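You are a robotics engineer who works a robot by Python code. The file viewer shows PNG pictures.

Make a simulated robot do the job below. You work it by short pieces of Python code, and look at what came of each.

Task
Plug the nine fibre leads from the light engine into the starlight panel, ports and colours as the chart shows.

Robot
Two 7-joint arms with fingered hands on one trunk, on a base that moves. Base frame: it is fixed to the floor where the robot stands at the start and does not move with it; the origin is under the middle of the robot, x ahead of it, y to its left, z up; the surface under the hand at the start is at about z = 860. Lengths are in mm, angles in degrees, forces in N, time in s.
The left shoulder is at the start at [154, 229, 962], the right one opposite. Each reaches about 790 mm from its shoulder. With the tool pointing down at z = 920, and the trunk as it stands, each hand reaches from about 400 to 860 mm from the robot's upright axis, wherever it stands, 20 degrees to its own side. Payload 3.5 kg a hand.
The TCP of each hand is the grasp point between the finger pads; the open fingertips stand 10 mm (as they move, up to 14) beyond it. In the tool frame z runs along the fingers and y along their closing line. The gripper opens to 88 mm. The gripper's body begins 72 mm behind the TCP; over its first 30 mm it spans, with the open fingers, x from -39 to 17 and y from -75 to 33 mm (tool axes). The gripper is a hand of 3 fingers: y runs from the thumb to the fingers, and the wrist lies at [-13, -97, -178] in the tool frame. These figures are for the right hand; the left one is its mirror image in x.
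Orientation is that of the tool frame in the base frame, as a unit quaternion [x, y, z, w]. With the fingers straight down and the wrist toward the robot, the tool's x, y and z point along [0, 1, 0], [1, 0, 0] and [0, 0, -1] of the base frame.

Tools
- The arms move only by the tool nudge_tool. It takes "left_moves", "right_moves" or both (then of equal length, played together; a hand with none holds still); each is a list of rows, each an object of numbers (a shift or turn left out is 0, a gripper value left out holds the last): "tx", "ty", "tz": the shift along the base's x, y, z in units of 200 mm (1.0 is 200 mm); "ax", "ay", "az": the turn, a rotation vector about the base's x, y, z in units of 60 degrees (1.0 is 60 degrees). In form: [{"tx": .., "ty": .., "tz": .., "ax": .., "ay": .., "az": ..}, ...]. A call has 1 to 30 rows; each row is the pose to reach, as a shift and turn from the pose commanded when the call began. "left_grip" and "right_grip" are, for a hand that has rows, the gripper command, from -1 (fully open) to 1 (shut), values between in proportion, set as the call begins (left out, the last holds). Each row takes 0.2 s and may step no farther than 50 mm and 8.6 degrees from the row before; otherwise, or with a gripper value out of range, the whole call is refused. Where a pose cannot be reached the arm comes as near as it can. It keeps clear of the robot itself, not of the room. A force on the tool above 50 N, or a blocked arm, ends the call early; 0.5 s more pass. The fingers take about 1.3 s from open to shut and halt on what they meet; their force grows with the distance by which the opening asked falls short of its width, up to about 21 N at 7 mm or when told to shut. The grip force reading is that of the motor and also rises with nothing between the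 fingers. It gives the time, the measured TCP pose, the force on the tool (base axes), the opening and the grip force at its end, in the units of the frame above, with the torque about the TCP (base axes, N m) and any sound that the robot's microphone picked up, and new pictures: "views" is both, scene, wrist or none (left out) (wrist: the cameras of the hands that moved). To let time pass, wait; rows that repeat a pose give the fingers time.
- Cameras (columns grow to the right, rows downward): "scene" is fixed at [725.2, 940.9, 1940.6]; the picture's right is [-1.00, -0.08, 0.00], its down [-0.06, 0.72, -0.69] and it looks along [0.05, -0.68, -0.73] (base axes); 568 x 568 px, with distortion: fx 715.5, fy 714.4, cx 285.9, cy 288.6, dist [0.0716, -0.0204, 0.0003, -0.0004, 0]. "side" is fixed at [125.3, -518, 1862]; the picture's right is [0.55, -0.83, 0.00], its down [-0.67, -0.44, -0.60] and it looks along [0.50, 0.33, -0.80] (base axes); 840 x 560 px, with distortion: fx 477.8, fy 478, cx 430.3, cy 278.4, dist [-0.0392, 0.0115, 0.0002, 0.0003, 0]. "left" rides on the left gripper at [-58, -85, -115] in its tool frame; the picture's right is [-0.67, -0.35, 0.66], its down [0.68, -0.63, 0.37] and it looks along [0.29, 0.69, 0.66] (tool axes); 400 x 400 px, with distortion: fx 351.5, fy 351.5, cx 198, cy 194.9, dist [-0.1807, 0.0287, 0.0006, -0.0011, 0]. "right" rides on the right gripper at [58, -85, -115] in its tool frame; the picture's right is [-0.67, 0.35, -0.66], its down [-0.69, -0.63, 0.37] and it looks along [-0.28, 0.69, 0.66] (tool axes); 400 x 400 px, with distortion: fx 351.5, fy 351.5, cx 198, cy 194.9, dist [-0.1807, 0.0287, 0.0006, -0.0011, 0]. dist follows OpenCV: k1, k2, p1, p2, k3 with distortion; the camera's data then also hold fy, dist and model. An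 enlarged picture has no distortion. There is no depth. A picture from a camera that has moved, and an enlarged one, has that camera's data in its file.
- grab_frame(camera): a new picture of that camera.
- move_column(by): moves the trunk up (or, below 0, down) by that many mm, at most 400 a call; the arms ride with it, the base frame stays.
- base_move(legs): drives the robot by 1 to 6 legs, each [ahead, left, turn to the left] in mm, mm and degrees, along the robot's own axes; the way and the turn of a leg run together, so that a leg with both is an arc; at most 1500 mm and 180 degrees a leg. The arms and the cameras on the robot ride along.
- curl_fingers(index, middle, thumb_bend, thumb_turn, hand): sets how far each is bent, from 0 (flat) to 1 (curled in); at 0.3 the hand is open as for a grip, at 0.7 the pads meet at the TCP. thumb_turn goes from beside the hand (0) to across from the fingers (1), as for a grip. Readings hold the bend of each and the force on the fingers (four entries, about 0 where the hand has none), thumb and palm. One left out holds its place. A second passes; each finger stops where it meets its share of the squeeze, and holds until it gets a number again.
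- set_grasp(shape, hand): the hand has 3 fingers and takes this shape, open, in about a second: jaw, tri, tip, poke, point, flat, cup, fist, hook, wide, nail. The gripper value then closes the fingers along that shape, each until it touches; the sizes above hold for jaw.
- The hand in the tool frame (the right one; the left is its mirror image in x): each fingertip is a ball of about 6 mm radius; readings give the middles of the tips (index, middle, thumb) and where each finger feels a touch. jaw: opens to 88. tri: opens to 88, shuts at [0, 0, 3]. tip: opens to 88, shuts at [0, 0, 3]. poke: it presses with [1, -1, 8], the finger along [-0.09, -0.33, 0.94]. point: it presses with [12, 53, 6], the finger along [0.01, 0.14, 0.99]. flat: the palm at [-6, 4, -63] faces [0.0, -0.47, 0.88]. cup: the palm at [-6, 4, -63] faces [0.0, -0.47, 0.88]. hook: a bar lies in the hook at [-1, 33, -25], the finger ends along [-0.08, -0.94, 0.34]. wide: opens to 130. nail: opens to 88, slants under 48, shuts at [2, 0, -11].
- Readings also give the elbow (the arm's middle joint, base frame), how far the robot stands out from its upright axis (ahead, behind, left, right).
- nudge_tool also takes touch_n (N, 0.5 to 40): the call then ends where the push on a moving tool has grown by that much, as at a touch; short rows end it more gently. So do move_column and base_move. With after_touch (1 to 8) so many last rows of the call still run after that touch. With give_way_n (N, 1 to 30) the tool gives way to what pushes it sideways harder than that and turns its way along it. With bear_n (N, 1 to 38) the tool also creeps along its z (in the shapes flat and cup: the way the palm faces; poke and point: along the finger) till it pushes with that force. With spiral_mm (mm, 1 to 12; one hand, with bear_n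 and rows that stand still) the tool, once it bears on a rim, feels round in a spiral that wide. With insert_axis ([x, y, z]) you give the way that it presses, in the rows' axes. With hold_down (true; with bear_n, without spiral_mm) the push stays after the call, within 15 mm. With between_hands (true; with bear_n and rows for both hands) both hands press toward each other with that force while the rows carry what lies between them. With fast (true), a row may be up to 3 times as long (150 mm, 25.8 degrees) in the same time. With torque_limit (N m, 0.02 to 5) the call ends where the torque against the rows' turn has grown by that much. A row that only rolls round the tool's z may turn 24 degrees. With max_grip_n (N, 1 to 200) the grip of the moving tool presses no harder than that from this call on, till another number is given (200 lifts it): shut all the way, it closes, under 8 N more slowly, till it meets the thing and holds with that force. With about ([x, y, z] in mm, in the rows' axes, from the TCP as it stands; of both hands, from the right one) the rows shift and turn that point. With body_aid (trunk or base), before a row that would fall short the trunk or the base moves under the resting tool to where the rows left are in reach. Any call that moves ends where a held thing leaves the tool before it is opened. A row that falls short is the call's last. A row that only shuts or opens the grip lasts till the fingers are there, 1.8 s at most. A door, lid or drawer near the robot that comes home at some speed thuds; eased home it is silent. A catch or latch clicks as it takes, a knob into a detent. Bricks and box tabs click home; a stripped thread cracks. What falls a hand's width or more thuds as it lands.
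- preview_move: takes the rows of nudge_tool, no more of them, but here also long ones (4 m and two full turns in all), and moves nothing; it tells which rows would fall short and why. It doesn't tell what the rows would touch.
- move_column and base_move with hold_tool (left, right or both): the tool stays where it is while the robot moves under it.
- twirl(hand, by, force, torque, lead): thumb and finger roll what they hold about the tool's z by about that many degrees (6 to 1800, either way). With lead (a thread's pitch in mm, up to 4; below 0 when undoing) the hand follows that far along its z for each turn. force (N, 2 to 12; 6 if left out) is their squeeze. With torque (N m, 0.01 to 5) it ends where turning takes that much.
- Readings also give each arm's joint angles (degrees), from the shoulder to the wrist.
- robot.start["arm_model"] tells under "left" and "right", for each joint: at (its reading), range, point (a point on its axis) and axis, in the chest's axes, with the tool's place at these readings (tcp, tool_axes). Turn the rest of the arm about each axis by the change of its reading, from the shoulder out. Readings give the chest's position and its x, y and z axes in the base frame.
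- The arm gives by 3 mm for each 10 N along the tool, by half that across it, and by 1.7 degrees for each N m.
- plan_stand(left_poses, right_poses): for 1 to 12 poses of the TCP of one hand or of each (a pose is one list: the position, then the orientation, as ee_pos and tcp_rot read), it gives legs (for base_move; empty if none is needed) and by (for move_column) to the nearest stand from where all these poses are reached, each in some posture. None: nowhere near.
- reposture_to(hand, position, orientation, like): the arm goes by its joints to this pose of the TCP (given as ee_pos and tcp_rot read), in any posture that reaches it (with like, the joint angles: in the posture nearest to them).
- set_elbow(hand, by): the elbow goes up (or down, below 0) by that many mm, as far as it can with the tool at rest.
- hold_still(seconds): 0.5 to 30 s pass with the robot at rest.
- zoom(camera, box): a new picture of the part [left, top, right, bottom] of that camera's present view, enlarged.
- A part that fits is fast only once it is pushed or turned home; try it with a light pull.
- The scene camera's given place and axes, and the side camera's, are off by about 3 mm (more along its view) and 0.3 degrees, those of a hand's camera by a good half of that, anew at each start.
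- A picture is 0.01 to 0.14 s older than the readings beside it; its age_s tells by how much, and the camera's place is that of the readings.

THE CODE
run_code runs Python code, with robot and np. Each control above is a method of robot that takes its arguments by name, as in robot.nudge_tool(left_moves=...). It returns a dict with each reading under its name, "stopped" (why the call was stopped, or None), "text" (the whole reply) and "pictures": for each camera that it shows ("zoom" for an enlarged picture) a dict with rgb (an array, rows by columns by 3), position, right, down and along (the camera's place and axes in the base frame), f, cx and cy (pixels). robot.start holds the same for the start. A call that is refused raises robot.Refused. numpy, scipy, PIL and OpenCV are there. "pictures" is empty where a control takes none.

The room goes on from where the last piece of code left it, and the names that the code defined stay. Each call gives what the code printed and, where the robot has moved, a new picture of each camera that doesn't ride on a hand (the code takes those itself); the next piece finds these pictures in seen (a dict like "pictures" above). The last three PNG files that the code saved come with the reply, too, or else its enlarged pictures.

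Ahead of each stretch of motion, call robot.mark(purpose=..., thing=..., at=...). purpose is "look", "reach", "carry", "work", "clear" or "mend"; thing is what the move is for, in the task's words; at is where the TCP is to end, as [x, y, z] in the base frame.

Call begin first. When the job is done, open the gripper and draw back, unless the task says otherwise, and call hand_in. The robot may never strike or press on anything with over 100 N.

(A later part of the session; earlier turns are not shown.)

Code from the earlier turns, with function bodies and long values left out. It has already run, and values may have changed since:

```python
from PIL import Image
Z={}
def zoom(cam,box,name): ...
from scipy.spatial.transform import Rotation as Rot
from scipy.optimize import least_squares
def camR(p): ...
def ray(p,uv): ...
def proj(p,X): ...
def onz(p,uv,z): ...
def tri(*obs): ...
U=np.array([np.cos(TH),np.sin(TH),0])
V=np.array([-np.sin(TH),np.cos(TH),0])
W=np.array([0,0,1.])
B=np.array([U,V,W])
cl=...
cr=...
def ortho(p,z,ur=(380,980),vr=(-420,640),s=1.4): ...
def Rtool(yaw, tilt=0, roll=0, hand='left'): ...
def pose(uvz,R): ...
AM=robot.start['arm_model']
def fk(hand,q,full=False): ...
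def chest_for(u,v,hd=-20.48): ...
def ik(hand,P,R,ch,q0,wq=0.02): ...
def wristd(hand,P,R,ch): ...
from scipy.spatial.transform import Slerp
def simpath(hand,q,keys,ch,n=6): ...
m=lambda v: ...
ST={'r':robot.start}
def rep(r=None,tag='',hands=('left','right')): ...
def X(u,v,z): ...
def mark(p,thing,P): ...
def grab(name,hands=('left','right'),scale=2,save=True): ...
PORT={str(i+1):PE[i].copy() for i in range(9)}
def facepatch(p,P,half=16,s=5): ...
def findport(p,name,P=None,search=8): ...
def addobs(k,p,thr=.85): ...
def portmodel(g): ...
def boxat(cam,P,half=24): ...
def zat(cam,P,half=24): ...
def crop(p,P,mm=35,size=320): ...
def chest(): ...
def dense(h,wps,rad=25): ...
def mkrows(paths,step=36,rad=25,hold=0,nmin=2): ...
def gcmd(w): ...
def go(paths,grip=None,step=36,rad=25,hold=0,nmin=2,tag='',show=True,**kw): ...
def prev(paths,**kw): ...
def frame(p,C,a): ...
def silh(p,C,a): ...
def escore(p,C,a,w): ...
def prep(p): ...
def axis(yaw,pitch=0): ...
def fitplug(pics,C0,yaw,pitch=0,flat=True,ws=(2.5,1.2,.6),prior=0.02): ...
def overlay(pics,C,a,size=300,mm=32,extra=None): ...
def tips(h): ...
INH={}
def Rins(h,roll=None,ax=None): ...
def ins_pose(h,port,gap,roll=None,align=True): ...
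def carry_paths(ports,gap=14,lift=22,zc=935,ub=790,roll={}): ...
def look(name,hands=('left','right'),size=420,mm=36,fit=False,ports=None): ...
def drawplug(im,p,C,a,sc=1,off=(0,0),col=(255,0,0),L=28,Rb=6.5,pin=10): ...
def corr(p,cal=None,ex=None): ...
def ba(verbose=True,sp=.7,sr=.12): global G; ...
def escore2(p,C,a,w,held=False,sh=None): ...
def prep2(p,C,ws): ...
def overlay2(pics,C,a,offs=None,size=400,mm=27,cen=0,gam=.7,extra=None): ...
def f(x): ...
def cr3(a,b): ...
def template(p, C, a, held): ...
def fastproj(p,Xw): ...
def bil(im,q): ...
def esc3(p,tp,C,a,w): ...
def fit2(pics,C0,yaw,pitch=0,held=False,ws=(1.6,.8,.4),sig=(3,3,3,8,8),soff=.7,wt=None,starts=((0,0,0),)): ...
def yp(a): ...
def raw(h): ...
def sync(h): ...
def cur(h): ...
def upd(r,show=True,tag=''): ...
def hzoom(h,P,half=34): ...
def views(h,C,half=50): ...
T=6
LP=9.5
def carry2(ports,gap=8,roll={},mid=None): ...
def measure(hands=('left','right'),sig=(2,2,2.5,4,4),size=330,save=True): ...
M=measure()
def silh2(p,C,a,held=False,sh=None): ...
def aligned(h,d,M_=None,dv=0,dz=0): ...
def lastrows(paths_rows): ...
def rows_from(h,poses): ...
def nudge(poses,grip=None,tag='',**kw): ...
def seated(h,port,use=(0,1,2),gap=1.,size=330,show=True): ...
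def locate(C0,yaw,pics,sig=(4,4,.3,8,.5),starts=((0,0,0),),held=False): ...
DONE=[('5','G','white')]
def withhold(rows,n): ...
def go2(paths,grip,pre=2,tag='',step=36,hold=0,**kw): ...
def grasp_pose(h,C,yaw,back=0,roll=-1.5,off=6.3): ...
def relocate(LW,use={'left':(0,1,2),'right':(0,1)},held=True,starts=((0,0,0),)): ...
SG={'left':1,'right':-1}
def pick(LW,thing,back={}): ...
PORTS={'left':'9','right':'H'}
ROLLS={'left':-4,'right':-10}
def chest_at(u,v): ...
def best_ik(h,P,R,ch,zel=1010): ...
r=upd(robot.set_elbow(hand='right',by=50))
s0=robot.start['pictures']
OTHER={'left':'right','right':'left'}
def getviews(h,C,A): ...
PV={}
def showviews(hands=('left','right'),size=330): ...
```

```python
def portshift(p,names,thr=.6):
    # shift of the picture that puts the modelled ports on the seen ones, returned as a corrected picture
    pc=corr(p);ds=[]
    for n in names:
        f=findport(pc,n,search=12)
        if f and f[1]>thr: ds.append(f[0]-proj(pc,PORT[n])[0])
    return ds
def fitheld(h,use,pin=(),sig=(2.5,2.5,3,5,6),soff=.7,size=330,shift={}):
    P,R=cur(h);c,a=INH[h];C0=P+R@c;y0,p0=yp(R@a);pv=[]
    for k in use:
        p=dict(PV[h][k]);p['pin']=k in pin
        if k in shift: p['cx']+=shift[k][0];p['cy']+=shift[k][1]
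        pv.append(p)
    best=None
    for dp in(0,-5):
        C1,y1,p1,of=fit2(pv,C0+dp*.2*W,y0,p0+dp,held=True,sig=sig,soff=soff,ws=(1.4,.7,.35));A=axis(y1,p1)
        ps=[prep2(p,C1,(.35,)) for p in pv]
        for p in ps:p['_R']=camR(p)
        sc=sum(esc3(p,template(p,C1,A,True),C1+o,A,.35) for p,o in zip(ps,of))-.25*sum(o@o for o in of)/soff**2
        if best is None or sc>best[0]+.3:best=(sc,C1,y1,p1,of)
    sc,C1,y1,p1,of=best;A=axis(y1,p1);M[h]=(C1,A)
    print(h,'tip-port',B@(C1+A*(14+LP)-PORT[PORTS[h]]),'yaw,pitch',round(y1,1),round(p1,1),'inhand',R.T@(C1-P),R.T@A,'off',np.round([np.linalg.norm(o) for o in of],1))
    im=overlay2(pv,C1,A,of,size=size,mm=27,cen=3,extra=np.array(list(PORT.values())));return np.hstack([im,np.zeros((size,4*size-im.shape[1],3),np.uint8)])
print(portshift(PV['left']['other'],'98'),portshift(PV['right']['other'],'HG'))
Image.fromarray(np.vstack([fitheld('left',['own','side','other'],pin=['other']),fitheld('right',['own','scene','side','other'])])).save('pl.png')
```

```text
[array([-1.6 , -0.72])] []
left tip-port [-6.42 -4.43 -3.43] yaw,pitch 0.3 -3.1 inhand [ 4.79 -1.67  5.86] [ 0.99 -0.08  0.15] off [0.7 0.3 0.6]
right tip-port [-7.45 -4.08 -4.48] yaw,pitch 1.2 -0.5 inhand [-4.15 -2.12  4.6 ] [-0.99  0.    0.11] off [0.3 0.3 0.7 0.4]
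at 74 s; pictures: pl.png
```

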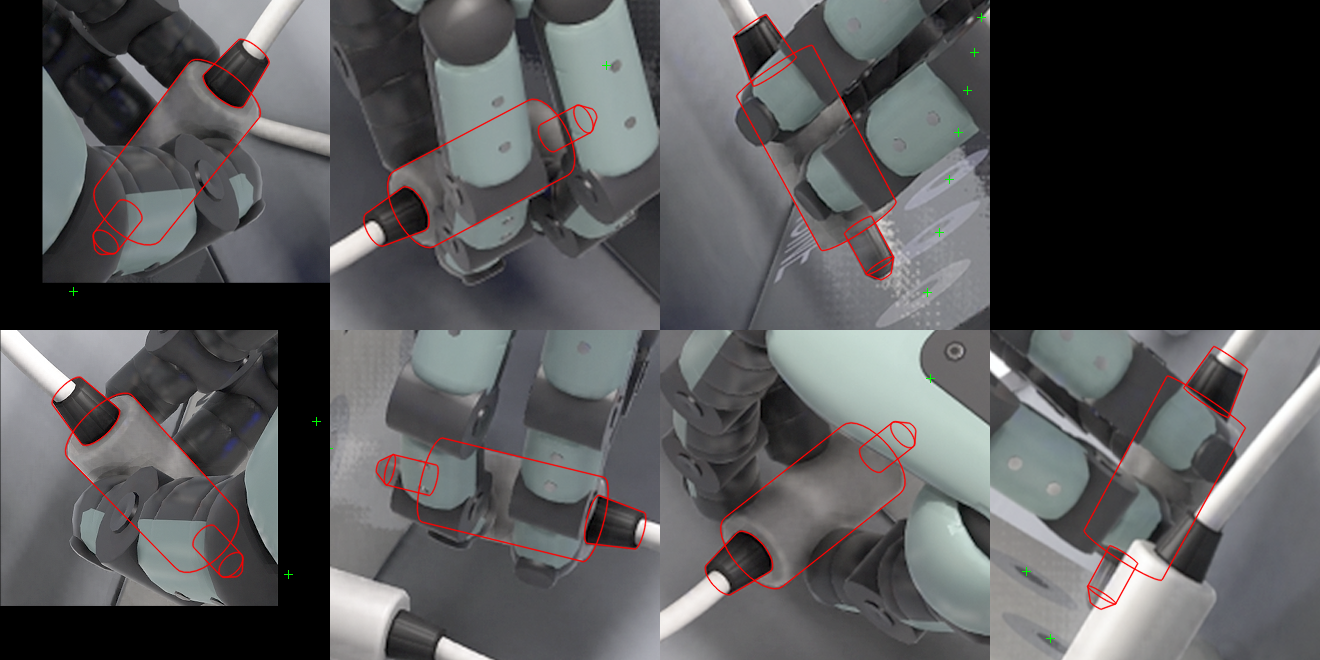

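```python
def enter(hands,thing,dmax=4.5,dv={},dz={}):
    poses={}
    for h in hands:
        C,A=M[h];g=(C+A*(14+LP)-PORT[PORTS[h]])@U
        ds=[min(-3.5,g*.6),-2,0,2,dmax-1,dmax,dmax,dmax]
        poses[h]=[aligned(h,d,dv=dv.get(h,0),dz=dz.get(h,0)) for d in ds]
        P,R=cur(h);p0,r0=poses[h][0];poses[h][0]=(p0*.75+P*.25,Slerp([0,1],Rot.from_matrix([R,r0]))(.7).as_matrix())
    mark('work',thing,poses[hands[0]][-1][0])
    r=nudge(poses,touch_n=5,max_grip_n=10,tag='enter');return r
USE={'left':['own','side','other'],'right':['own','scene','side']}
GAP={}
def depth(hands,g0=5,size=280,use=None,name='pl.png'):
    rows=[]
    for h in hands:
        port=PORTS[h];Cs=PORT[port]-(14+g0)*U;allv=getviews(h,Cs,U);pv=[allv[k] for k in (use or USE)[h] if k in allv]
        st=((0,0,0),(-2,0,0),(2,0,0),(-4,0,0)) if g0>2 else ((0,0,0),(-2,0,0),(-4,0,0))
        C1,y1,p1,of=fit2(pv,Cs,0,0,held=True,sig=(4,1,1,3,3),ws=(1.2,.6,.3),starts=st);A=axis(y1,p1);M[h]=(C1,A)
        sh=B@(C1+A*14-PORT[port]);rear=B@(C1-A*14-PORT[port]);GAP[h]=(-sh[0],rear)
        print(h,port,'shoulder',sh,'rear',rear,'yaw,pitch',round(y1,1),round(p1,1),np.round([np.linalg.norm(o) for o in of],1))
        im=overlay2(pv,C1,A,of,size=size,mm=27,extra=np.array(list(PORT.values())));rows.append(im)
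    Image.fromarray(np.hstack(rows)).save(name)
r=enter(['left','right'],'second white fibre lead into ports 9 and H')
depth(['left','right'],6,size=250)
```

```text
[enter] t=76.0 stopped=None
   l uvz [842.97 175.53 909.8 ] F [-3.13  1.82  0.  ] w 8.3 gf 9.9 ff [5.9, 2.7, 0.0, 0.0, 9.5, 0.1]
   r uvz [ 846.65 -226.17  910.8 ] F [-2.88 -0.86  0.  ] w 7.7 gf 9.8 ff [7.5, 2.0, 0.0, 0.0, 10.4, 0.0]
    meanF left [-2.52  1.06  0.57]
    meanF right [-3.1  -0.78 -0.42]
left 9 shoulder [-7.64  0.33 -0.53] rear [-35.63   0.32  -0.01] yaw,pitch 0.0 -1.1 [0.7 0.3 0.8]
right H shoulder [-7.22 -0.4  -0.06] rear [-35.14   1.25   1.22] yaw,pitch -3.4 -2.6 [0.7 0.2 0.6]
at 76 s; pictures: scene, side, pl.png
```

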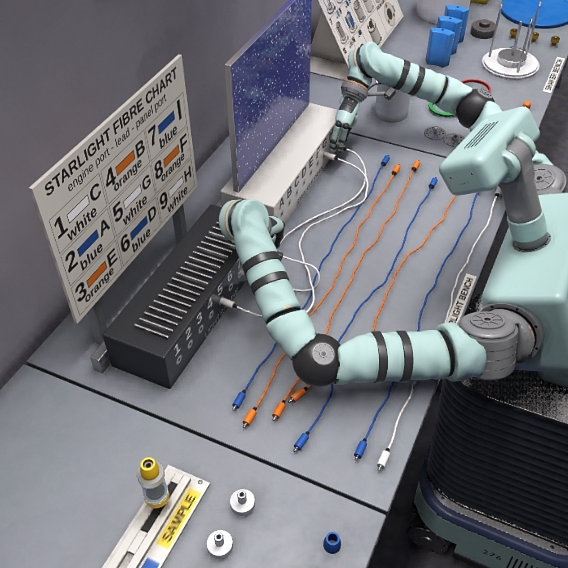

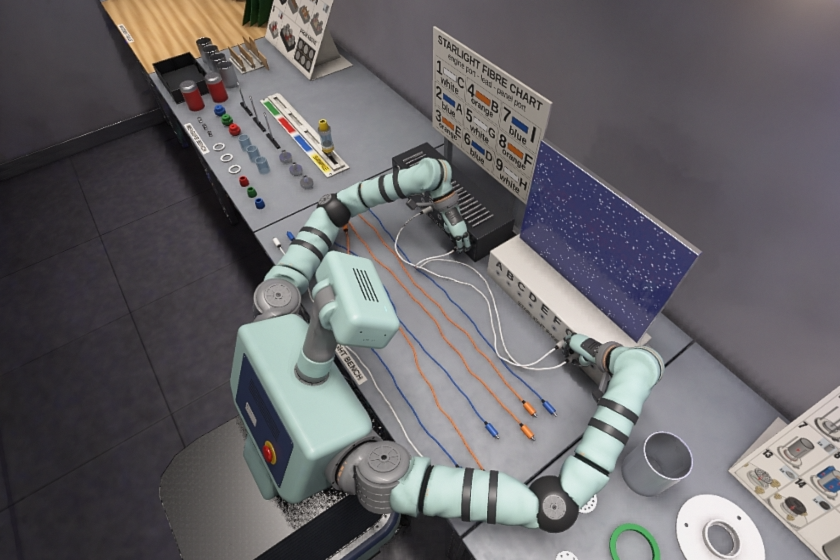

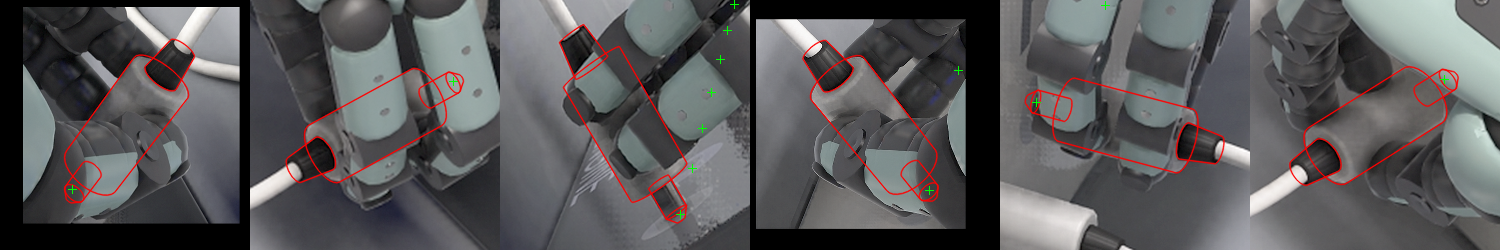

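```python
def press(hands,thing,extra=3.9):
    poses={}
    for h in hands:
        P,R=cur(h);g,rear=GAP[h];d=-.7*np.clip(rear[1],-2,2)*V-.7*np.clip(rear[2],-2,2)*W;Lp=g+extra
        poses[h]=[(P+d+f*Lp*U,R) for f in(.12,.33,.55,.75,.9,1,1,1)]
    mark('work',thing,poses[hands[0]][-1][0])
    return nudge(poses,touch_n=13,max_grip_n=18,tag='press')
def pull(hands,thing,target=3.):
    poses={}
    for h in hands:
        P,R=cur(h);F=np.array(ST['r'].get(h+'_mean force',ST['r'][h+'_ft_force']));d=(target-F@U)/2.15
        lat=np.clip((F@V)/5,-1,1)*V
        poses[h]=[(P-f*d*U+lat*f,R) for f in(.5,1,1,1)]
    mark('work',thing+': light pull',poses[hands[0]][-1][0])
    return nudge(poses,max_grip_n=12,tag='pull')
r=press(['left','right'],'second white fibre lead into ports 9 and H')
depth(['left','right'],0.5,size=250)
```

```text
[press] t=77.6 stopped=stopped in row 6 (right hand): the force on the tool changed by as much as was asked; the commanded pose now lies on the row's line, as far along as the tool got
   l uvz [848.44 172.88 910.2 ] F [-5.57  0.91  2.2 ] w 7.0 gf 17.6 ff [10.6, 6.8, 0.0, 0.0, 17.4, 0.1]
   r uvz [ 851.6  -224.85  911.3 ] F [-9.81  0.82  1.3 ] w 6.4 gf 17.9 ff [12.7, 6.4, 0.1, 0.0, 18.5, 0.0]
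left 9 shoulder [-4.4  -0.06 -0.5 ] rear [-32.34  -0.7    1.22] yaw,pitch 1.3 -3.5 [0.6 0.2 1.2]
right H shoulder [-4.37 -1.05 -0.92] rear [-32.3    0.4    0.46] yaw,pitch -3.0 -2.8 [0.8 0.5 1.1]
at 78 s; pictures: scene, side, pl.png
```

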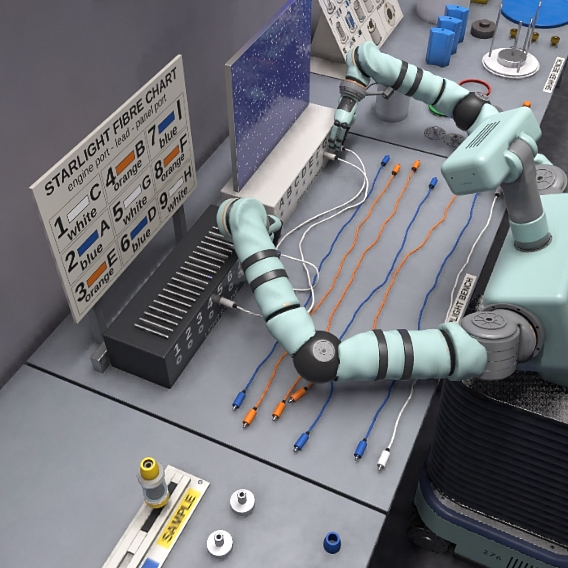

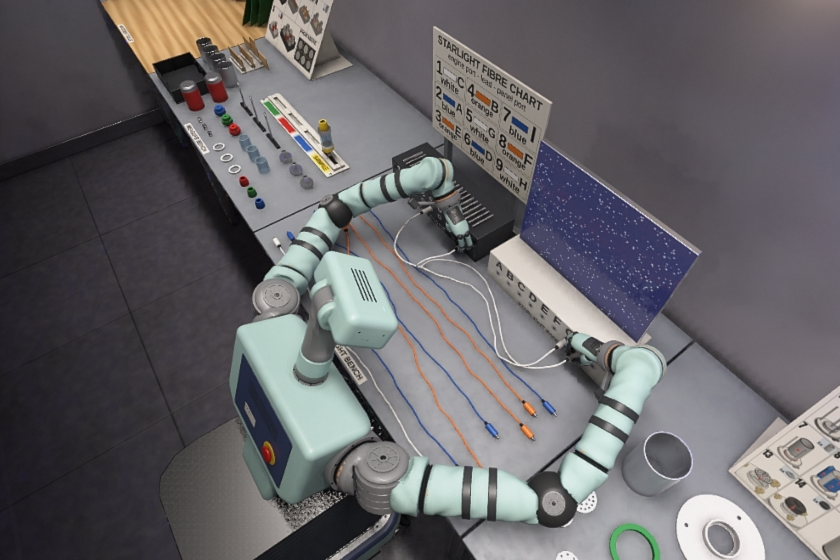

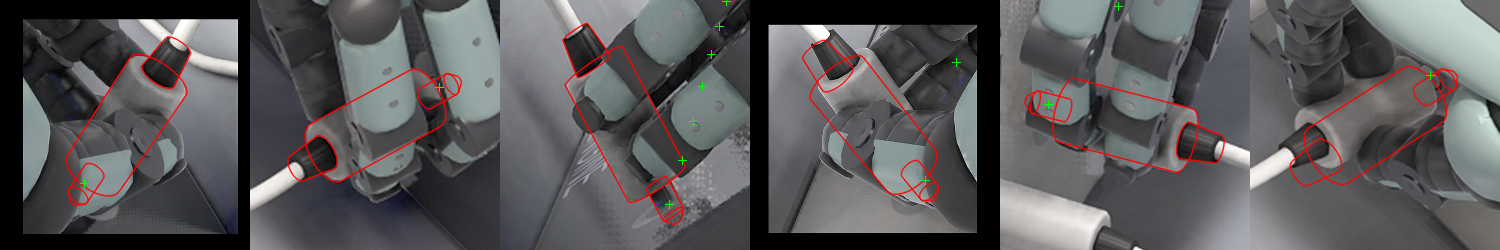

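```python
print(r['text'])
def depth(hands,g0=5,size=280,use=None,name='pl.png',wide=False):
    rows=[]
    for h in hands:
        port=PORTS[h];Cs=PORT[port]-(14+g0)*U;allv=getviews(h,Cs,U);pv=[allv[k] for k in (use or USE)[h] if k in allv];PV[h]=allv
        ps=[prep2(p,Cs,(1.2,.3)) for p in pv]
        for p in ps:p['_R']=camR(p)
        tps=[template(p,Cs,U,True) for p in ps];cand=[]
        for g in np.arange(-.5,11,1.):
            for y in np.arange(-9,10,3.):
                for pt in np.arange(-9,10,3.):
                    A=axis(y,pt);C=PORT[port]+(3-g)*U*0+A*0-(g*U)-14*A
                    cand.append((sum(esc3(p,t,C,A,1.2) for p,t in zip(ps,tps)),g,y,pt))
        cand.sort(reverse=True);best=None
        for _,g,y,pt in cand[:3]:
            C1,y1,p1,of=fit2(pv,PORT[port]-g*U-14*axis(y,pt),y,pt,held=True,sig=(2,1.2,1.2,3,3),ws=(1.,.6,.3));A=axis(y1,p1)
            sc=sum(esc3(p,template(p,C1,A,True),C1+o,A,.3) for p,o in zip(ps,of))-.25*sum(o@o for o in of)/.49
            if best is None or sc>best[0]:best=(sc,C1,y1,p1,of)
        sc,C1,y1,p1,of=best;A=axis(y1,p1);M[h]=(C1,A)
        sh=B@(C1+A*14-PORT[port]);rear=B@(C1-A*14-PORT[port]);GAP[h]=(-sh[0],rear)
        print(h,port,'shoulder',sh,'rear',rear,'yaw,pitch',round(y1,1),round(p1,1),np.round([np.linalg.norm(o) for o in of],1))
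        im=overlay2(pv,C1,A,of,size=size,mm=27,extra=np.array(list(PORT.values())));rows.append(im)
    if wide:
        w=max(x.shape[1] for x in rows);Image.fromarray(np.vstack([np.pad(x,((0,0),(0,w-x.shape[1]),(0,0))) for x in rows])).save(name)
    else: Image.fromarray(np.hstack(rows)).save(name)
depth(['left','right'],4,size=380,use={'left':['own','side','other'],'right':['own','scene','side','other']},wide=True)
```

```text
time: 77.6
left_ee_pos: [855.3, -134.9, 910.2]
left_tcp_rot: [0.972, -0.218, 0.071, 0.046]
left_ft_force: [-4.9, 2.8, 2.2]
left_torque: [-0.01, 0.0, 0.01]
left_grip_width: 7.0
left_grip_force: 17.6
left_shape: jaw
left_bend: [0.66, 0.7, 0.64, 1.0]
left_finger forces: [10.6, 6.8, 0.0, 0.0, 17.4, 0.1]
left_fingertips: [[-6.1, 9.0, 3.6], [9.4, 6.9, 2.6], [-4.0, -12.6, 2.1]]
left_touch: [[-6.4, 5.7, 2.6], [9.7, 3.7, 3.6], [-2.4, -8.1, 2.7]]
left_joint angles: [102.5, 61.2, -44.6, 78.1, 144.8, -100.6, -22.1]
left_elbow: [730.5, 185.1, 968.4]
right_ee_pos: [719.1, -508.6, 911.3]
right_tcp_rot: [0.18, 0.978, 0.079, 0.07]
right_ft_force: [-8.9, 4.2, 1.3]
right_torque: [0.0, 0.0, 0.02]
right_grip_width: 6.4
right_grip_force: 17.9
right_shape: jaw
right_bend: [0.65, 0.69, 0.65, 1.0]
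right_finger forces: [12.7, 6.4, 0.1, 0.0, 18.5, 0.0]
right_fingertips: [[3.0, 9.0, 3.9], [-8.7, 7.9, 1.9], [2.4, -10.0, 1.8]]
right_touch: [[4.3, 7.2, 3.9], [-8.9, 5.3, 3.5], [2.0, -7.3, 3.3]]
right_joint angles: [97.8, 71.6, -44.3, 69.2, 159.3, -105.3, -31.9]
right_elbow: [400.8, -591.2, 968.3]
left joints allow a turn about the tool's z of: [30.0, -190.0]
right joints allow a turn about the tool's z of: [190.0, -10.0]
trunk travel left (down, up): [-50.0, 405.0]
robot x, y, heading: [202.6, -44.2, -20.5]
stands out: [695.0, 257.0, 474.0, 512.0]
chest position: [297.3, -79.1, 946.2]
chest axes: [[0.8494, -0.3226, -0.4178], [0.3551, 0.9348, 0.0], [0.3905, -0.1484, 0.9086]]
stopped in row 6 (right hand): the force on the tool changed by as much as was asked; the commanded pose now lies on the row's line, as far along as the tool got
left 9 shoulder [-4.56 -0.22 -0.26] rear [-32.5   -0.81   1.53] yaw,pitch 1.2 -3.7 [0.7 0.3 0.9]
right H shoulder [-4.79  0.4  -0.3 ] rear [-32.61   2.92   1.71] yaw,pitch -5.2 -4.1 [0.7 0.4 0.4 0.4]
at 78 s; pictures: pl.png
```

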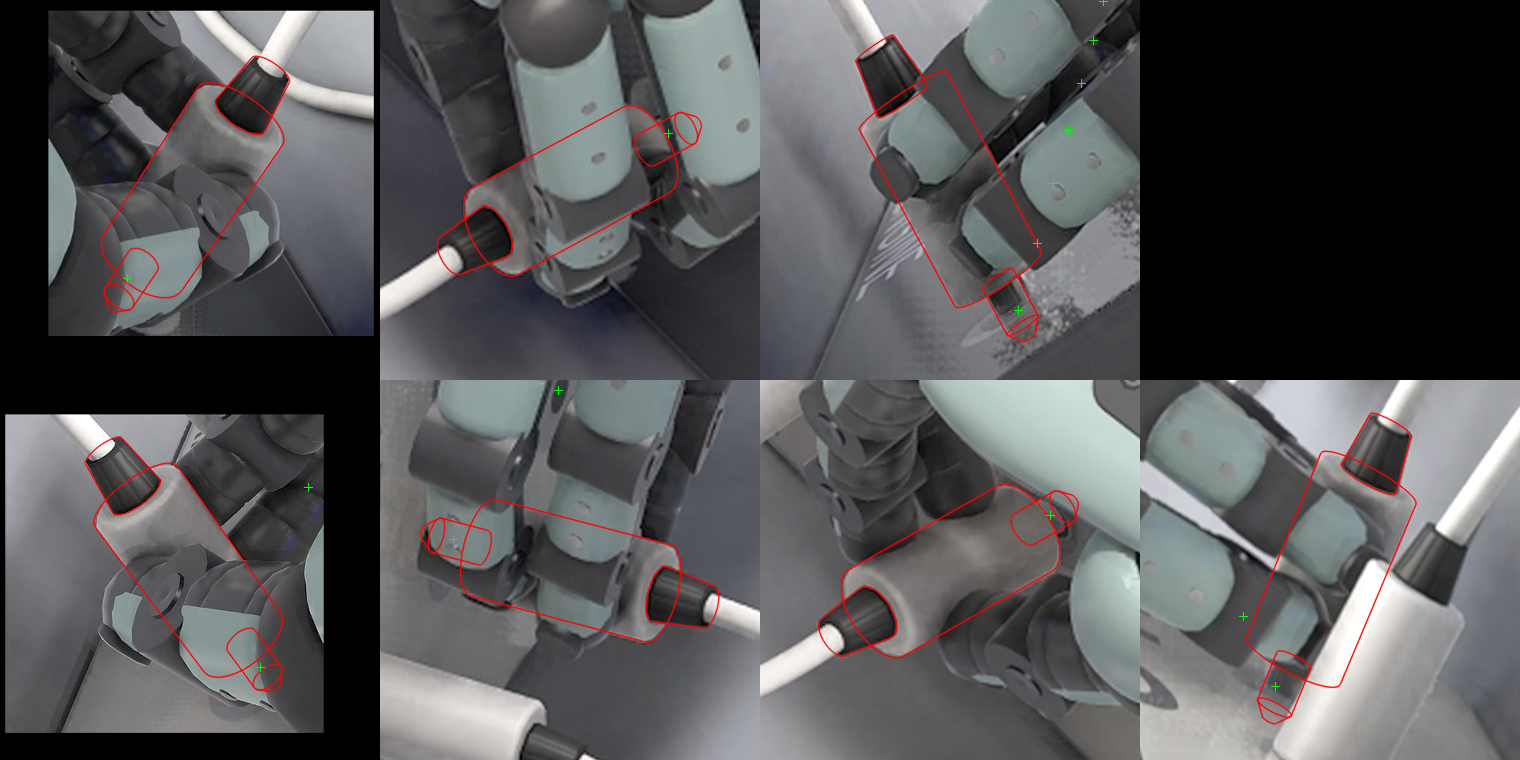

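```python
h='right';P,R=cur(h);d=-2.9*V-1.4*W
mark('work','second white fibre lead into panel port H',P+d+4*U)
r=nudge({h:[(P+d*.8-.5*U,R),(P+d+.5*U,R),(P+d+2*U,R),(P+d+3.5*U,R),(P+d+4.8*U,R),(P+d+4.8*U,R),(P+d+4.8*U,R)]},touch_n=11,max_grip_n=20,tag='press R')
print(r[h+'_fingertips'],r.get(h+'_touch'))
h='left';P,R=cur(h);d=1.5*V-1.3*W
mark('work','second white fibre lead into engine port 9',P+d+5*U)
r=nudge({h:[(P+d*.7+.5*U,R),(P+d+2*U,R),(P+d+3.7*U,R),(P+d+5.3*U,R),(P+d+6.5*U,R),(P+d+6.5*U,R),(P+d+6.5*U,R)]},touch_n=14,max_grip_n=20,tag='press L')
print(r[h+'_fingertips'],r.get(h+'_touch'))
USE={'left':['own','side','other'],'right':['own','scene','side','other']}
depth(['left','right'],0,size=300,wide=True)
```

```text
[press R] t=79.2 stopped=None
   r uvz [ 856.31 -228.33  911.2 ] F [-11.56  -0.48   1.5 ] w 6.4 gf 20.0 ff [13.1, 7.6, 0.1, 0.0, 19.7, 0.0]
    meanF right [-10.77  -0.15   1.  ]
     heard snap
[[4.1, 8.3, 3.9], [-7.6, 8.8, 2.7], [0.0, -10.8, 2.1]] [[4.5, 6.1, 4.2], [-7.7, 6.1, 3.8], [-0.4, -7.8, 3.4]]
[press L] t=80.8 stopped=None
   l uvz [853.62 175.88 910.9 ] F [-13.34   1.42   1.3 ] w 6.9 gf 20.0 ff [11.7, 6.5, 0.1, 0.1, 19.1, 0.1]
    meanF left [-12.36   1.76   1.65]
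     heard snap
[[-5.6, 9.5, 3.5], [8.9, 7.9, 3.5], [-1.1, -11.1, 1.6]] [[-6.2, 5.8, 3.9], [8.7, 4.9, 4.7], [-1.8, -7.8, 3.0]]
left 9 shoulder [ 0.8   0.32 -0.74] rear [-27.17   1.19   0.01] yaw,pitch -1.8 -1.5 [0.8 0.5 0.2]
right H shoulder [ 0.27 -0.68 -0.37] rear [-27.66  -2.31   0.82] yaw,pitch 3.3 -2.4 [0.2 0.4 0.3 1.2]
at 81 s; pictures: scene, side, pl.png
```

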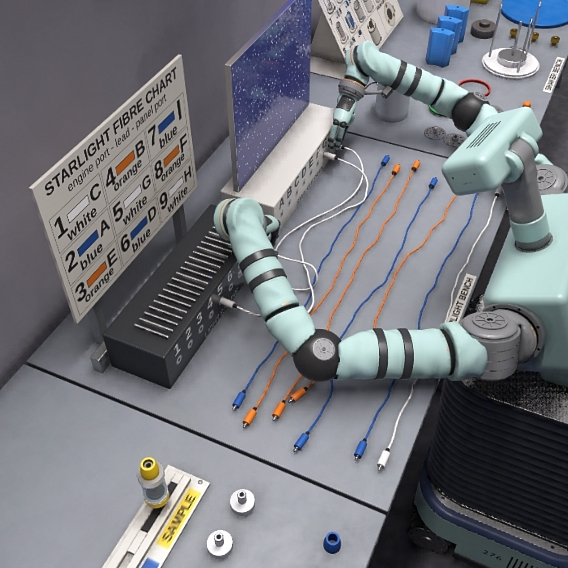

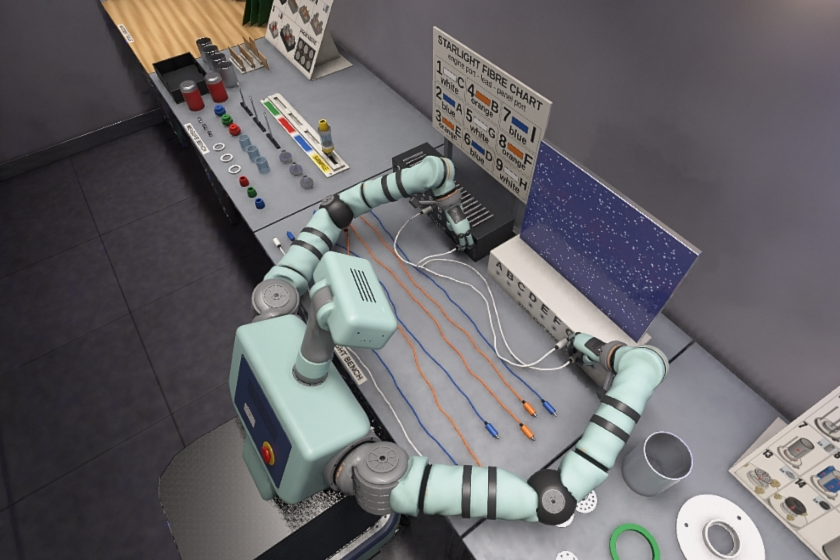

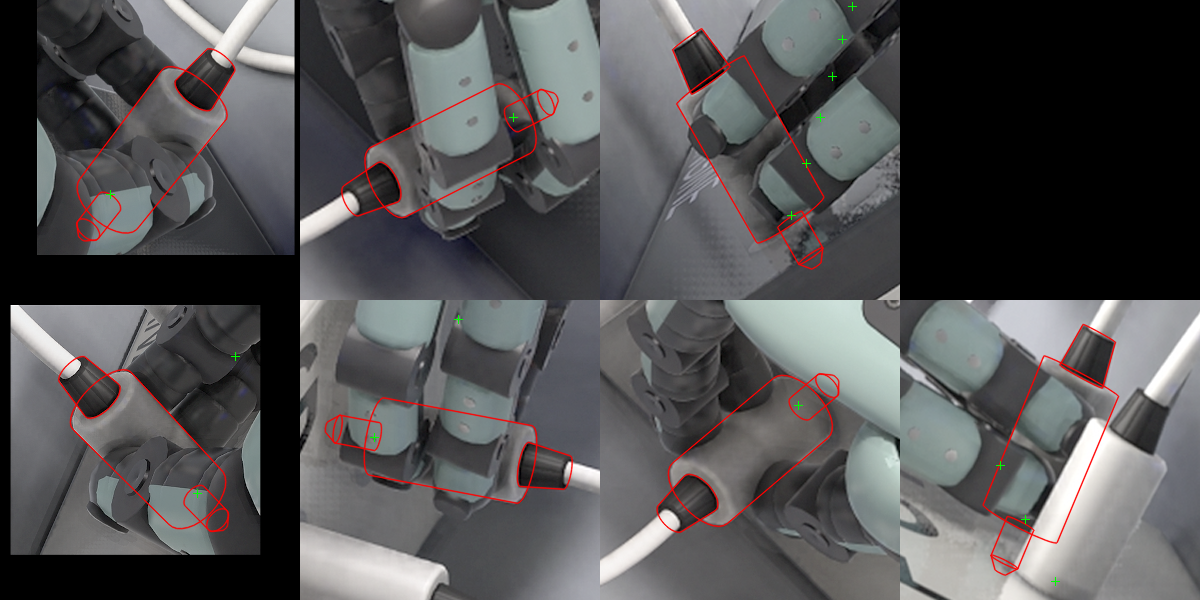

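```python
def pull(hands,thing,target=3.):
    poses={}
    for h in hands:
        P,R=cur(h);F=np.array(ST['r'].get(h+'_mean force',ST['r'][h+'_ft_force']));d=min(7.3,(target-F@U)/2.2)
        rear=GAP[h][1];lat=-np.clip(rear[1],-2.5,2.5)*.8*V-.4*SG[h]*V-.5*np.clip(rear[2],-2,2)*W
        poses[h]=[(P-f*d*U+lat*f,R) for f in(.5,1,1,1)]
    mark('work',thing+': light pull',poses[hands[0]][-1][0])
    return nudge(poses,max_grip_n=12,tag='pull')
r=pull(['left','right'],'second white fibre lead at ports 9 and H')
depth(['left','right'],0,size=200)
START={}
for nm in('B3','O4','O5','B6','O7','B8','W9'):
    START[nm]={}
    for h,d in(('left',cl),('right',cr)):
        if nm in d:
            a,b=d[nm];C0=tri((corr(Z[a[0]]),a[1]),(corr(Z[b[0]]),b[1]))[0];pics=[Z[a[0]],Z[b[0]]]
            if nm=='B8' and h=='right':pics=pics[:1]
        else: C0=onz(corr(Z['sc_plR2']),(475,290),867);pics=[Z['sc_plR2']]
        y0=90*SG[h]-(28 if (nm,h)==('O7','left') else 0)
        C,y,im=locate(C0,y0,pics);START[nm][h]=(C,y);print(nm,h,B@C,round(y,1))
LW=dict(START['B3']);relocate(LW,use={'left':(1,),'right':(1,2)},held=False)
```

```text
[pull] t=81.9 stopped=None
   l uvz [849.94 175.15 909.7 ] F [-0.51  2.8   3.5 ] w 7.4 gf 12.0 ff [8.1, 3.4, 0.0, 0.0, 14.1, 0.0]
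   r uvz [ 853.29 -228.81  910.1 ] F [-1.38 -1.16  2.2 ] w 6.1 gf 12.1 ff [7.5, 4.3, 0.1, 0.0, 13.4, 0.0]
    meanF left [-1.75  3.28  2.99]
    meanF right [-1.72 -2.21  3.02]
left 9 shoulder [ 0.21  0.34 -0.32] rear [-27.78   0.98  -0.91] yaw,pitch -1.3 1.2 [0.6 0.3 0.6]
right H shoulder [-0.52 -0.88 -0.6 ] rear [-28.43  -2.6   -2.18] yaw,pitch 3.5 3.2 [0.3 0.3 0.5 0.5]
B3 left [742.95 507.87 866.97] 90.1
B3 right [ 743.78 -274.08  866.95] -90.0
O4 left [708.47 531.52 866.92] 89.8
O4 right [ 706.89 -250.56  866.91] -90.1
O5 left [668.26 496.61 866.92] 89.8
O5 right [ 668.5  -285.52  866.94] -89.9
B6 left [606.03 537.63 866.97] 82.2
B6 right [ 609.58 -238.49  867.14] -90.8
O7 left [651.33 452.43 866.96] 68.6
O7 right [ 540.24 -312.31  866.86] -96.1
B8 left [509.12 508.85 866.88] 89.6
B8 right [ 505.81 -274.54  866.97] -95.2
W9 left [467.8  510.45 866.86] 89.4
W9 right [ 461.9  -273.47  866.96] -90.5
left plug [741.23 507.36 867.02] 94.2 [0.4]
right plug [ 742.55 -274.02  867.02] -92.5 [0.6 0.4]
at 82 s; pictures: scene, side, pl.png, loc.png
```

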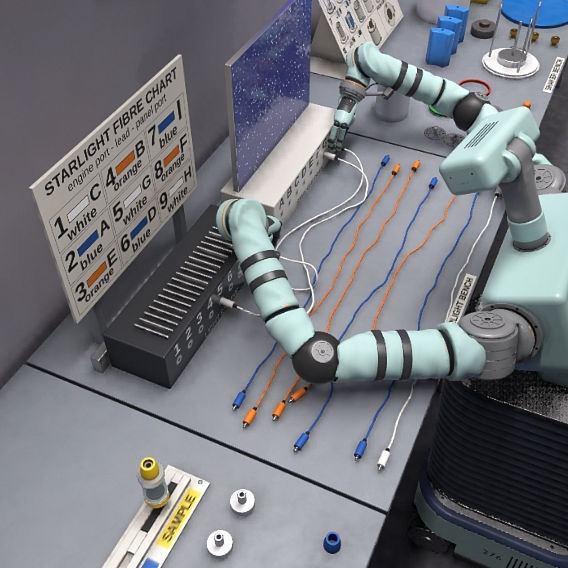

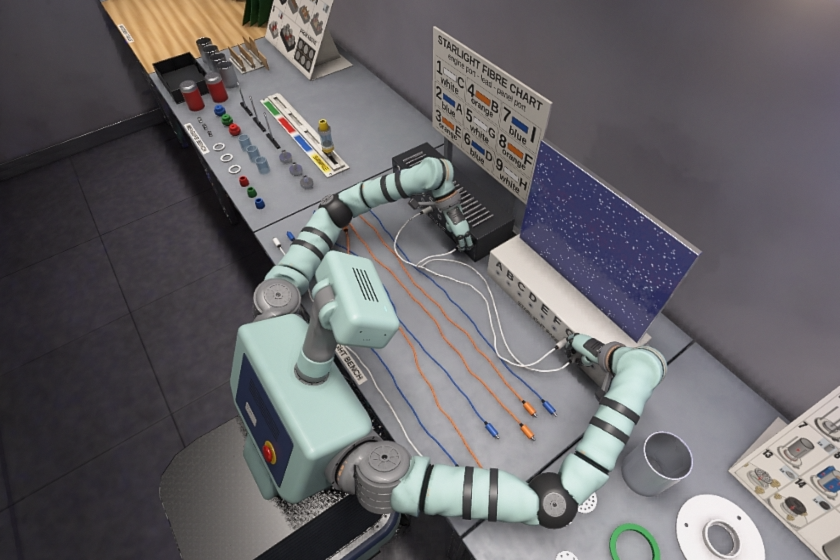

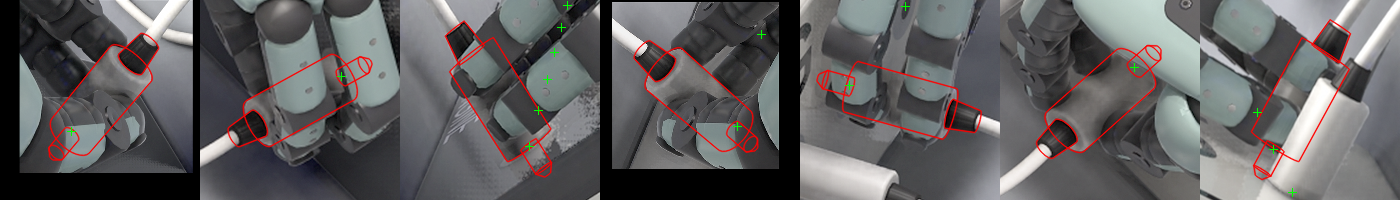

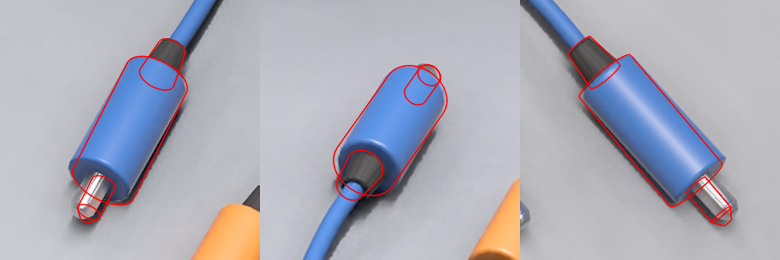

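```python
poses={}
for h in('left','right'):
    P,R=cur(h);poses[h]=[(P-2.7*U+.8*W+.6*SG[h]*V,R)]*3
mark('work','second white fibre lead at ports 9 and H: light pull',poses['left'][0][0])
r=nudge(poses,tag='pull')
depth(['left','right'],0,size=200)
COL=[None]
def template(p,C,a,held):
    P,Q,K=silh2(p,C,a,held);e,n,d=frame(p,C,a);M_=np.array([a,e,n]);L=(P-C)@M_.T
    K=K.copy();K[(K==0)&(L[:,0]>14.5)]=2
    return L,Q@M_.T,K
def esc3(p,tp,C,a,w):
    e=p['position']-C;e=e-a*(e@a);e/=np.sqrt(e@e);M_=np.array([a,e,cr3(a,e)])
    P=C+tp[0]@M_;Q=tp[1]@M_;n=len(P);v=bil(p['_f'][w],fastproj(p,np.vstack([P-Q*w,P+Q*w])))
    d=v[n:]-v[:n];m2=(d*d).sum(1);m2[(tp[2]==1)&(d.sum(1)<0)]=0
    if COL[0]:
        ch=(d[:,0]-d[:,2])*(1 if COL[0]=='blue' else -1);m2=np.where(tp[2]==0,(1.6*np.maximum(ch,0))**2,m2)
    return np.mean((m2+25)**.35)
for nm in START:
    COL[0]={'B':'blue','O':'orange','W':None}[nm[0]]
    for h,d in(('left',cl),('right',cr)):
        pics=[Z[d[nm][0][0]],Z[d[nm][1][0]]] if nm in d and (nm,h)!=('B8','right') else [Z['sc_plR2']]
        C,y,im=locate(*START[nm][h],pics);START[nm][h]=(C,y);print(nm,h,B@C,round(y,1))
COL[0]='blue'
LW=dict(START['B3']);relocate(LW,use={'left':(1,),'right':(1,2)},held=False)
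```

```text
[pull] t=82.6 stopped=None
   l uvz [848.19 176.41 909.5 ] F [2.58 1.39 1.5 ] w 7.5 gf 12.5 ff [7.5, 3.8, 0.1, 0.0, 13.1, 0.0]
   r uvz [ 850.7  -229.03  908.8 ] F [ 3.77 -0.09  2.6 ] w 5.8 gf 11.9 ff [6.9, 4.9, 0.0, 0.0, 12.3, 0.1]
    meanF left [2.35 1.45 2.21]
    meanF right [ 3.59 -0.3   2.2 ]
left 9 shoulder [-0.05  0.33 -0.65] rear [-27.97   2.09  -1.7 ] yaw,pitch -3.6 2.2 [1.3 0.1 1.4]
right H shoulder [-0.97 -1.13 -0.7 ] rear [-28.86  -2.92  -2.34] yaw,pitch 3.7 3.4 [0.5 0.3 0.9 0.4]
B3 left [743.14 507.82 866.95] 89.5
B3 right [ 743.86 -274.01  866.96] -90.0
O4 left [708.45 531.47 866.99] 89.8
O4 right [ 706.89 -250.51  866.97] -89.9
O5 left [668.27 496.47 866.98] 89.9
O5 right [ 668.32 -285.47  866.92] -89.9
B6 left [606.15 537.45 866.95] 82.2
B6 right [ 610.01 -238.15  866.99] -89.2
O7 left [651.26 452.41 866.98] 68.6
O7 right [ 540.37 -312.11  866.95] -96.1
B8 left [509.19 508.87 866.88] 89.6
B8 right [ 505.66 -272.75  866.99] -95.0
W9 left [467.79 510.49 866.89] 89.4
W9 right [ 461.82 -273.5   866.93] -91.6
left plug [742.07 507.   866.96] 91.6 [0.3]
right plug [ 743.03 -274.18  866.83] -90.0 [0.1 0.2]
at 83 s; pictures: scene, side, pl.png, loc.png
```

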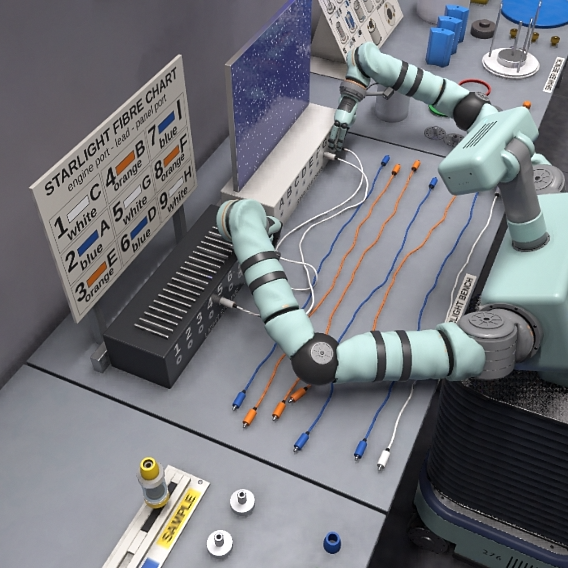

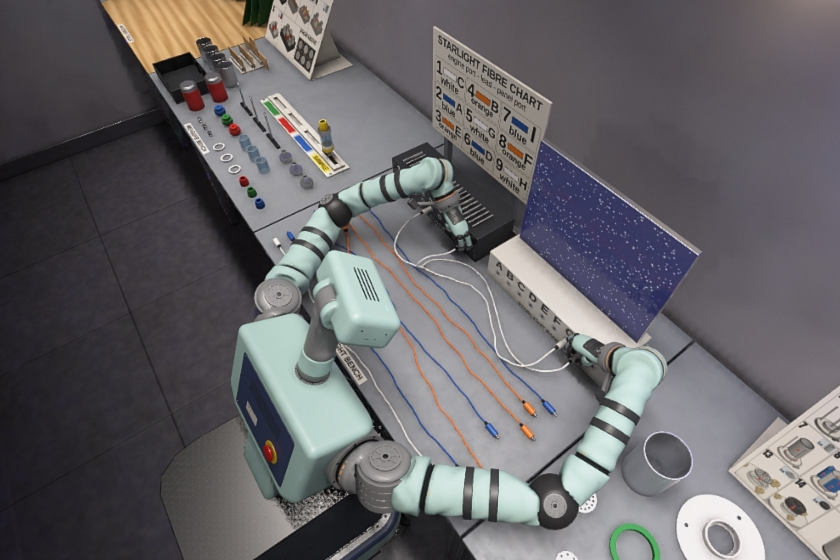

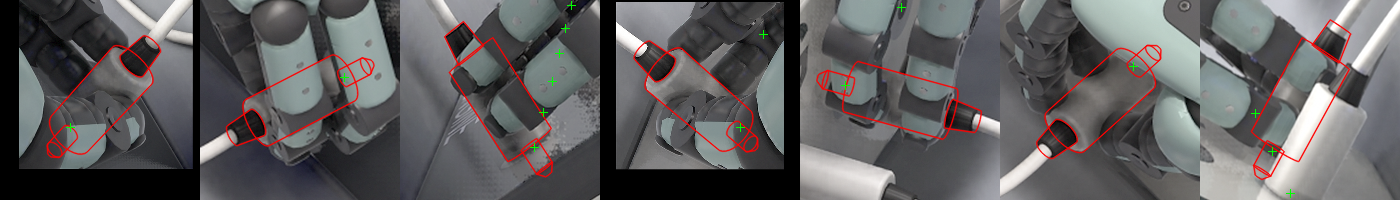

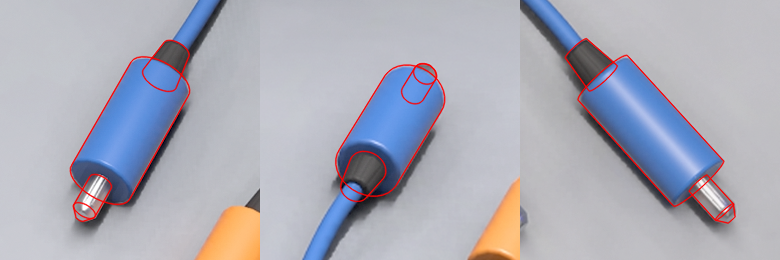

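```python
DONE.append(('9','H','white'))
def to_hover(LW,thing,zc=950,hov=16,done=''):
    paths={}
    for h,(C,y) in LW.items():
        P,R=cur(h);Pg,Rg=grasp_pose(h,C,y-2.5*SG[h],off=7.);b=B@P;bg=B@Pg
        sl=Slerp([0,1],Rot.from_matrix([R,Rg]));up=-R[:,2]
        paths[h]=[(P+28*up-4*U,R,12),(X(min(790,b[0]*.5+bg[0]*.5),b[1]*.6+bg[1]*.4,zc),sl(.45).as_matrix(),90),(Pg+(hov+22)*W,Rg,20),(Pg+hov*W,Rg)]
    mark('reach',thing,list(paths.values())[0][-1][0])
    r=go2(paths,gcmd(22),pre=2,tag='to hover',step=38)
    print('elbows',B@np.array(r['left_elbow']),B@np.array(r['right_elbow']))
    return r
r=to_hover(LW,'first blue fibre lead, both plugs')
relocate(LW,use={'left':(0,1),'right':(0,1)},held=True)
zoom('scene',[200,130,400,330],'ov')
```

```text
[to hover] t=88.5 stopped=None
   l uvz [739.87 498.15 886.1 ] F [-0.03  0.09  0.6 ] w 21.7 gf 0.0 ff [0.0, 0.0, 0.1, 0.1, 0.1, 0.0]
   r uvz [ 742.43 -264.67  887.7 ] F [-0.49  0.46 -0.2 ] w 19.5 gf 0.1 ff [0.0, 0.1, 0.0, 0.1, 0.0, 0.1]
elbows [ 352.51  533.24 1070.7 ] [ 451.04 -481.1  1023.3 ]
left plug [742.3  507.31 866.94] 91.7 [0.4 0.1]
right plug [ 742.72 -274.11  866.97] -91.1 [0.6 0. ]
ov (568, 568, 3) {'position': array([ 725.2,  940.9, 1940.6]), 'right': array([-1.  , -0.08,  0.  ]), 'down': array([-0.06,  0.72, -0.69]), 'along': array([ 0.05, -0.68, -0.73]), 'f': 2033.9, 'cx': 244.0, 'cy': 450.0, 'age_s': 0.058}
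at 89 s; pictures: scene, side, loc.png, ov.png
```

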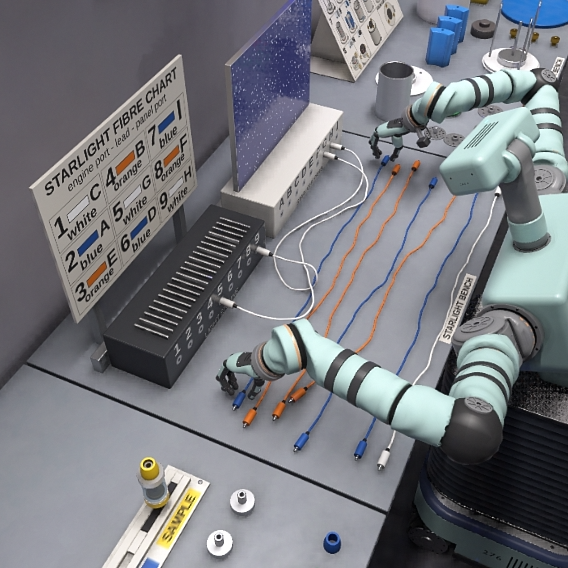

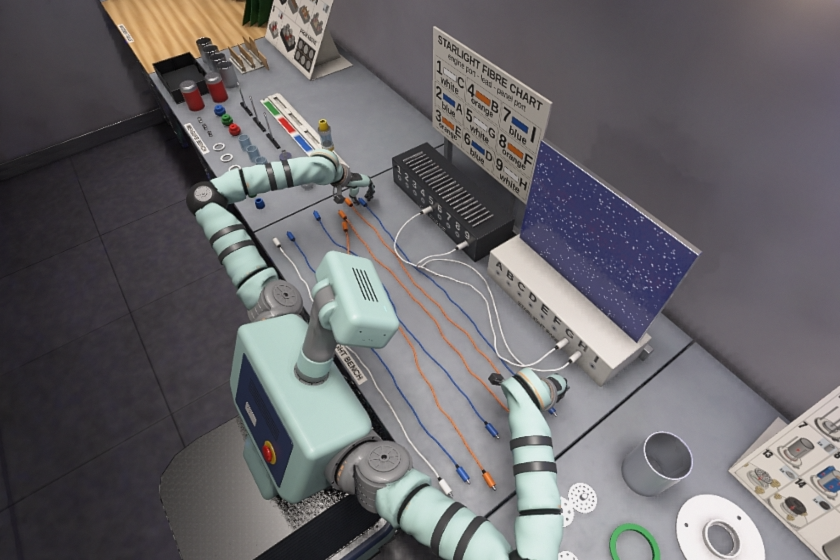

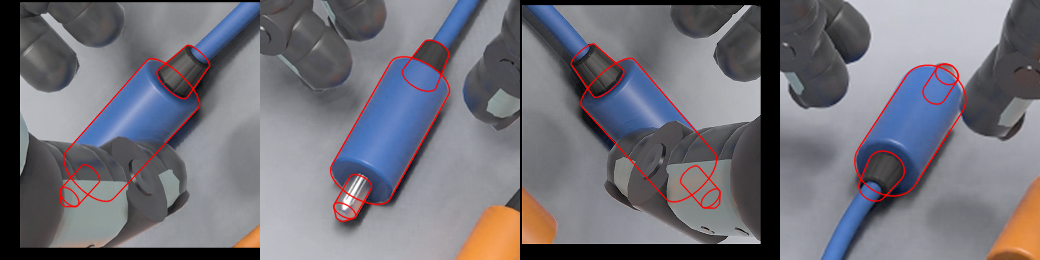

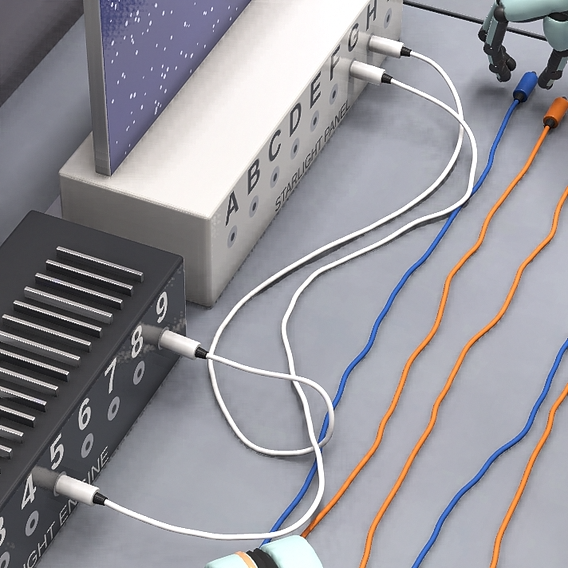

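```python
def grasp_pose(h,C,yaw,back=0,roll=-1.2,off=7.3):
    y0=yaw-(90 if h=='left' else -90)
    R=Rtool(y0,T,roll,h);a=axis(yaw)
    P=C-off*a-back*Rtool(y0,0,0,h)[:,1];P=P.copy();P[2]=870.3
    return P,R
pick(LW,'first blue fibre lead, both plugs')
```

```text
[down] t=89.8 stopped=None
   l uvz [741.49 499.82 871.8 ] F [ 0.54 -0.01  2.5 ] w 21.6 gf 0.1 ff [0.2, 0.1, 0.0, 0.0, 2.1, 0.0]
   r uvz [ 741.18 -267.05  871.3 ] F [-0.63 -0.02  1.  ] w 19.5 gf 0.0 ff [0.0, 0.0, 0.0, 0.0, 1.0, 0.1]
left z 871.9 Fz 2.09 dz -0.5
right z 871.0 Fz 0.74 dz -0.9
[close] t=91.5 stopped=None
   l uvz [741.14 499.91 871.9 ] F [-0.44  0.05  3.2 ] w 7.2 gf 7.4 ff [5.7, 3.2, 0.1, 0.0, 10.7, 0.1]
   r uvz [ 741.41 -267.08  871.3 ] F [ 0.9  -0.41  2.  ] w 7.9 gf 8.1 ff [7.4, 2.5, 0.1, 0.0, 8.6, 0.0]
    meanF left [-0.05 -0.69  2.89]
    meanF right [0.15 0.15 2.45]
left in hand (array([ 5.72, -2.11,  5.71]), array([ 0.99, -0.09,  0.11])) z 872.0 [[-3.1, 8.9, 4.1], [9.4, 8.2, 4.0], [-0.5, -13.0, 2.2]]
right in hand (array([-6.64, -0.51,  4.72]), array([-0.99,  0.01,  0.1 ])) z 870.9 [[5.1, 10.1, 3.8], [-8.7, 10.7, 3.1], [0.3, -11.1, 2.7]]
at 92 s; pictures: scene, side, grip.png
```

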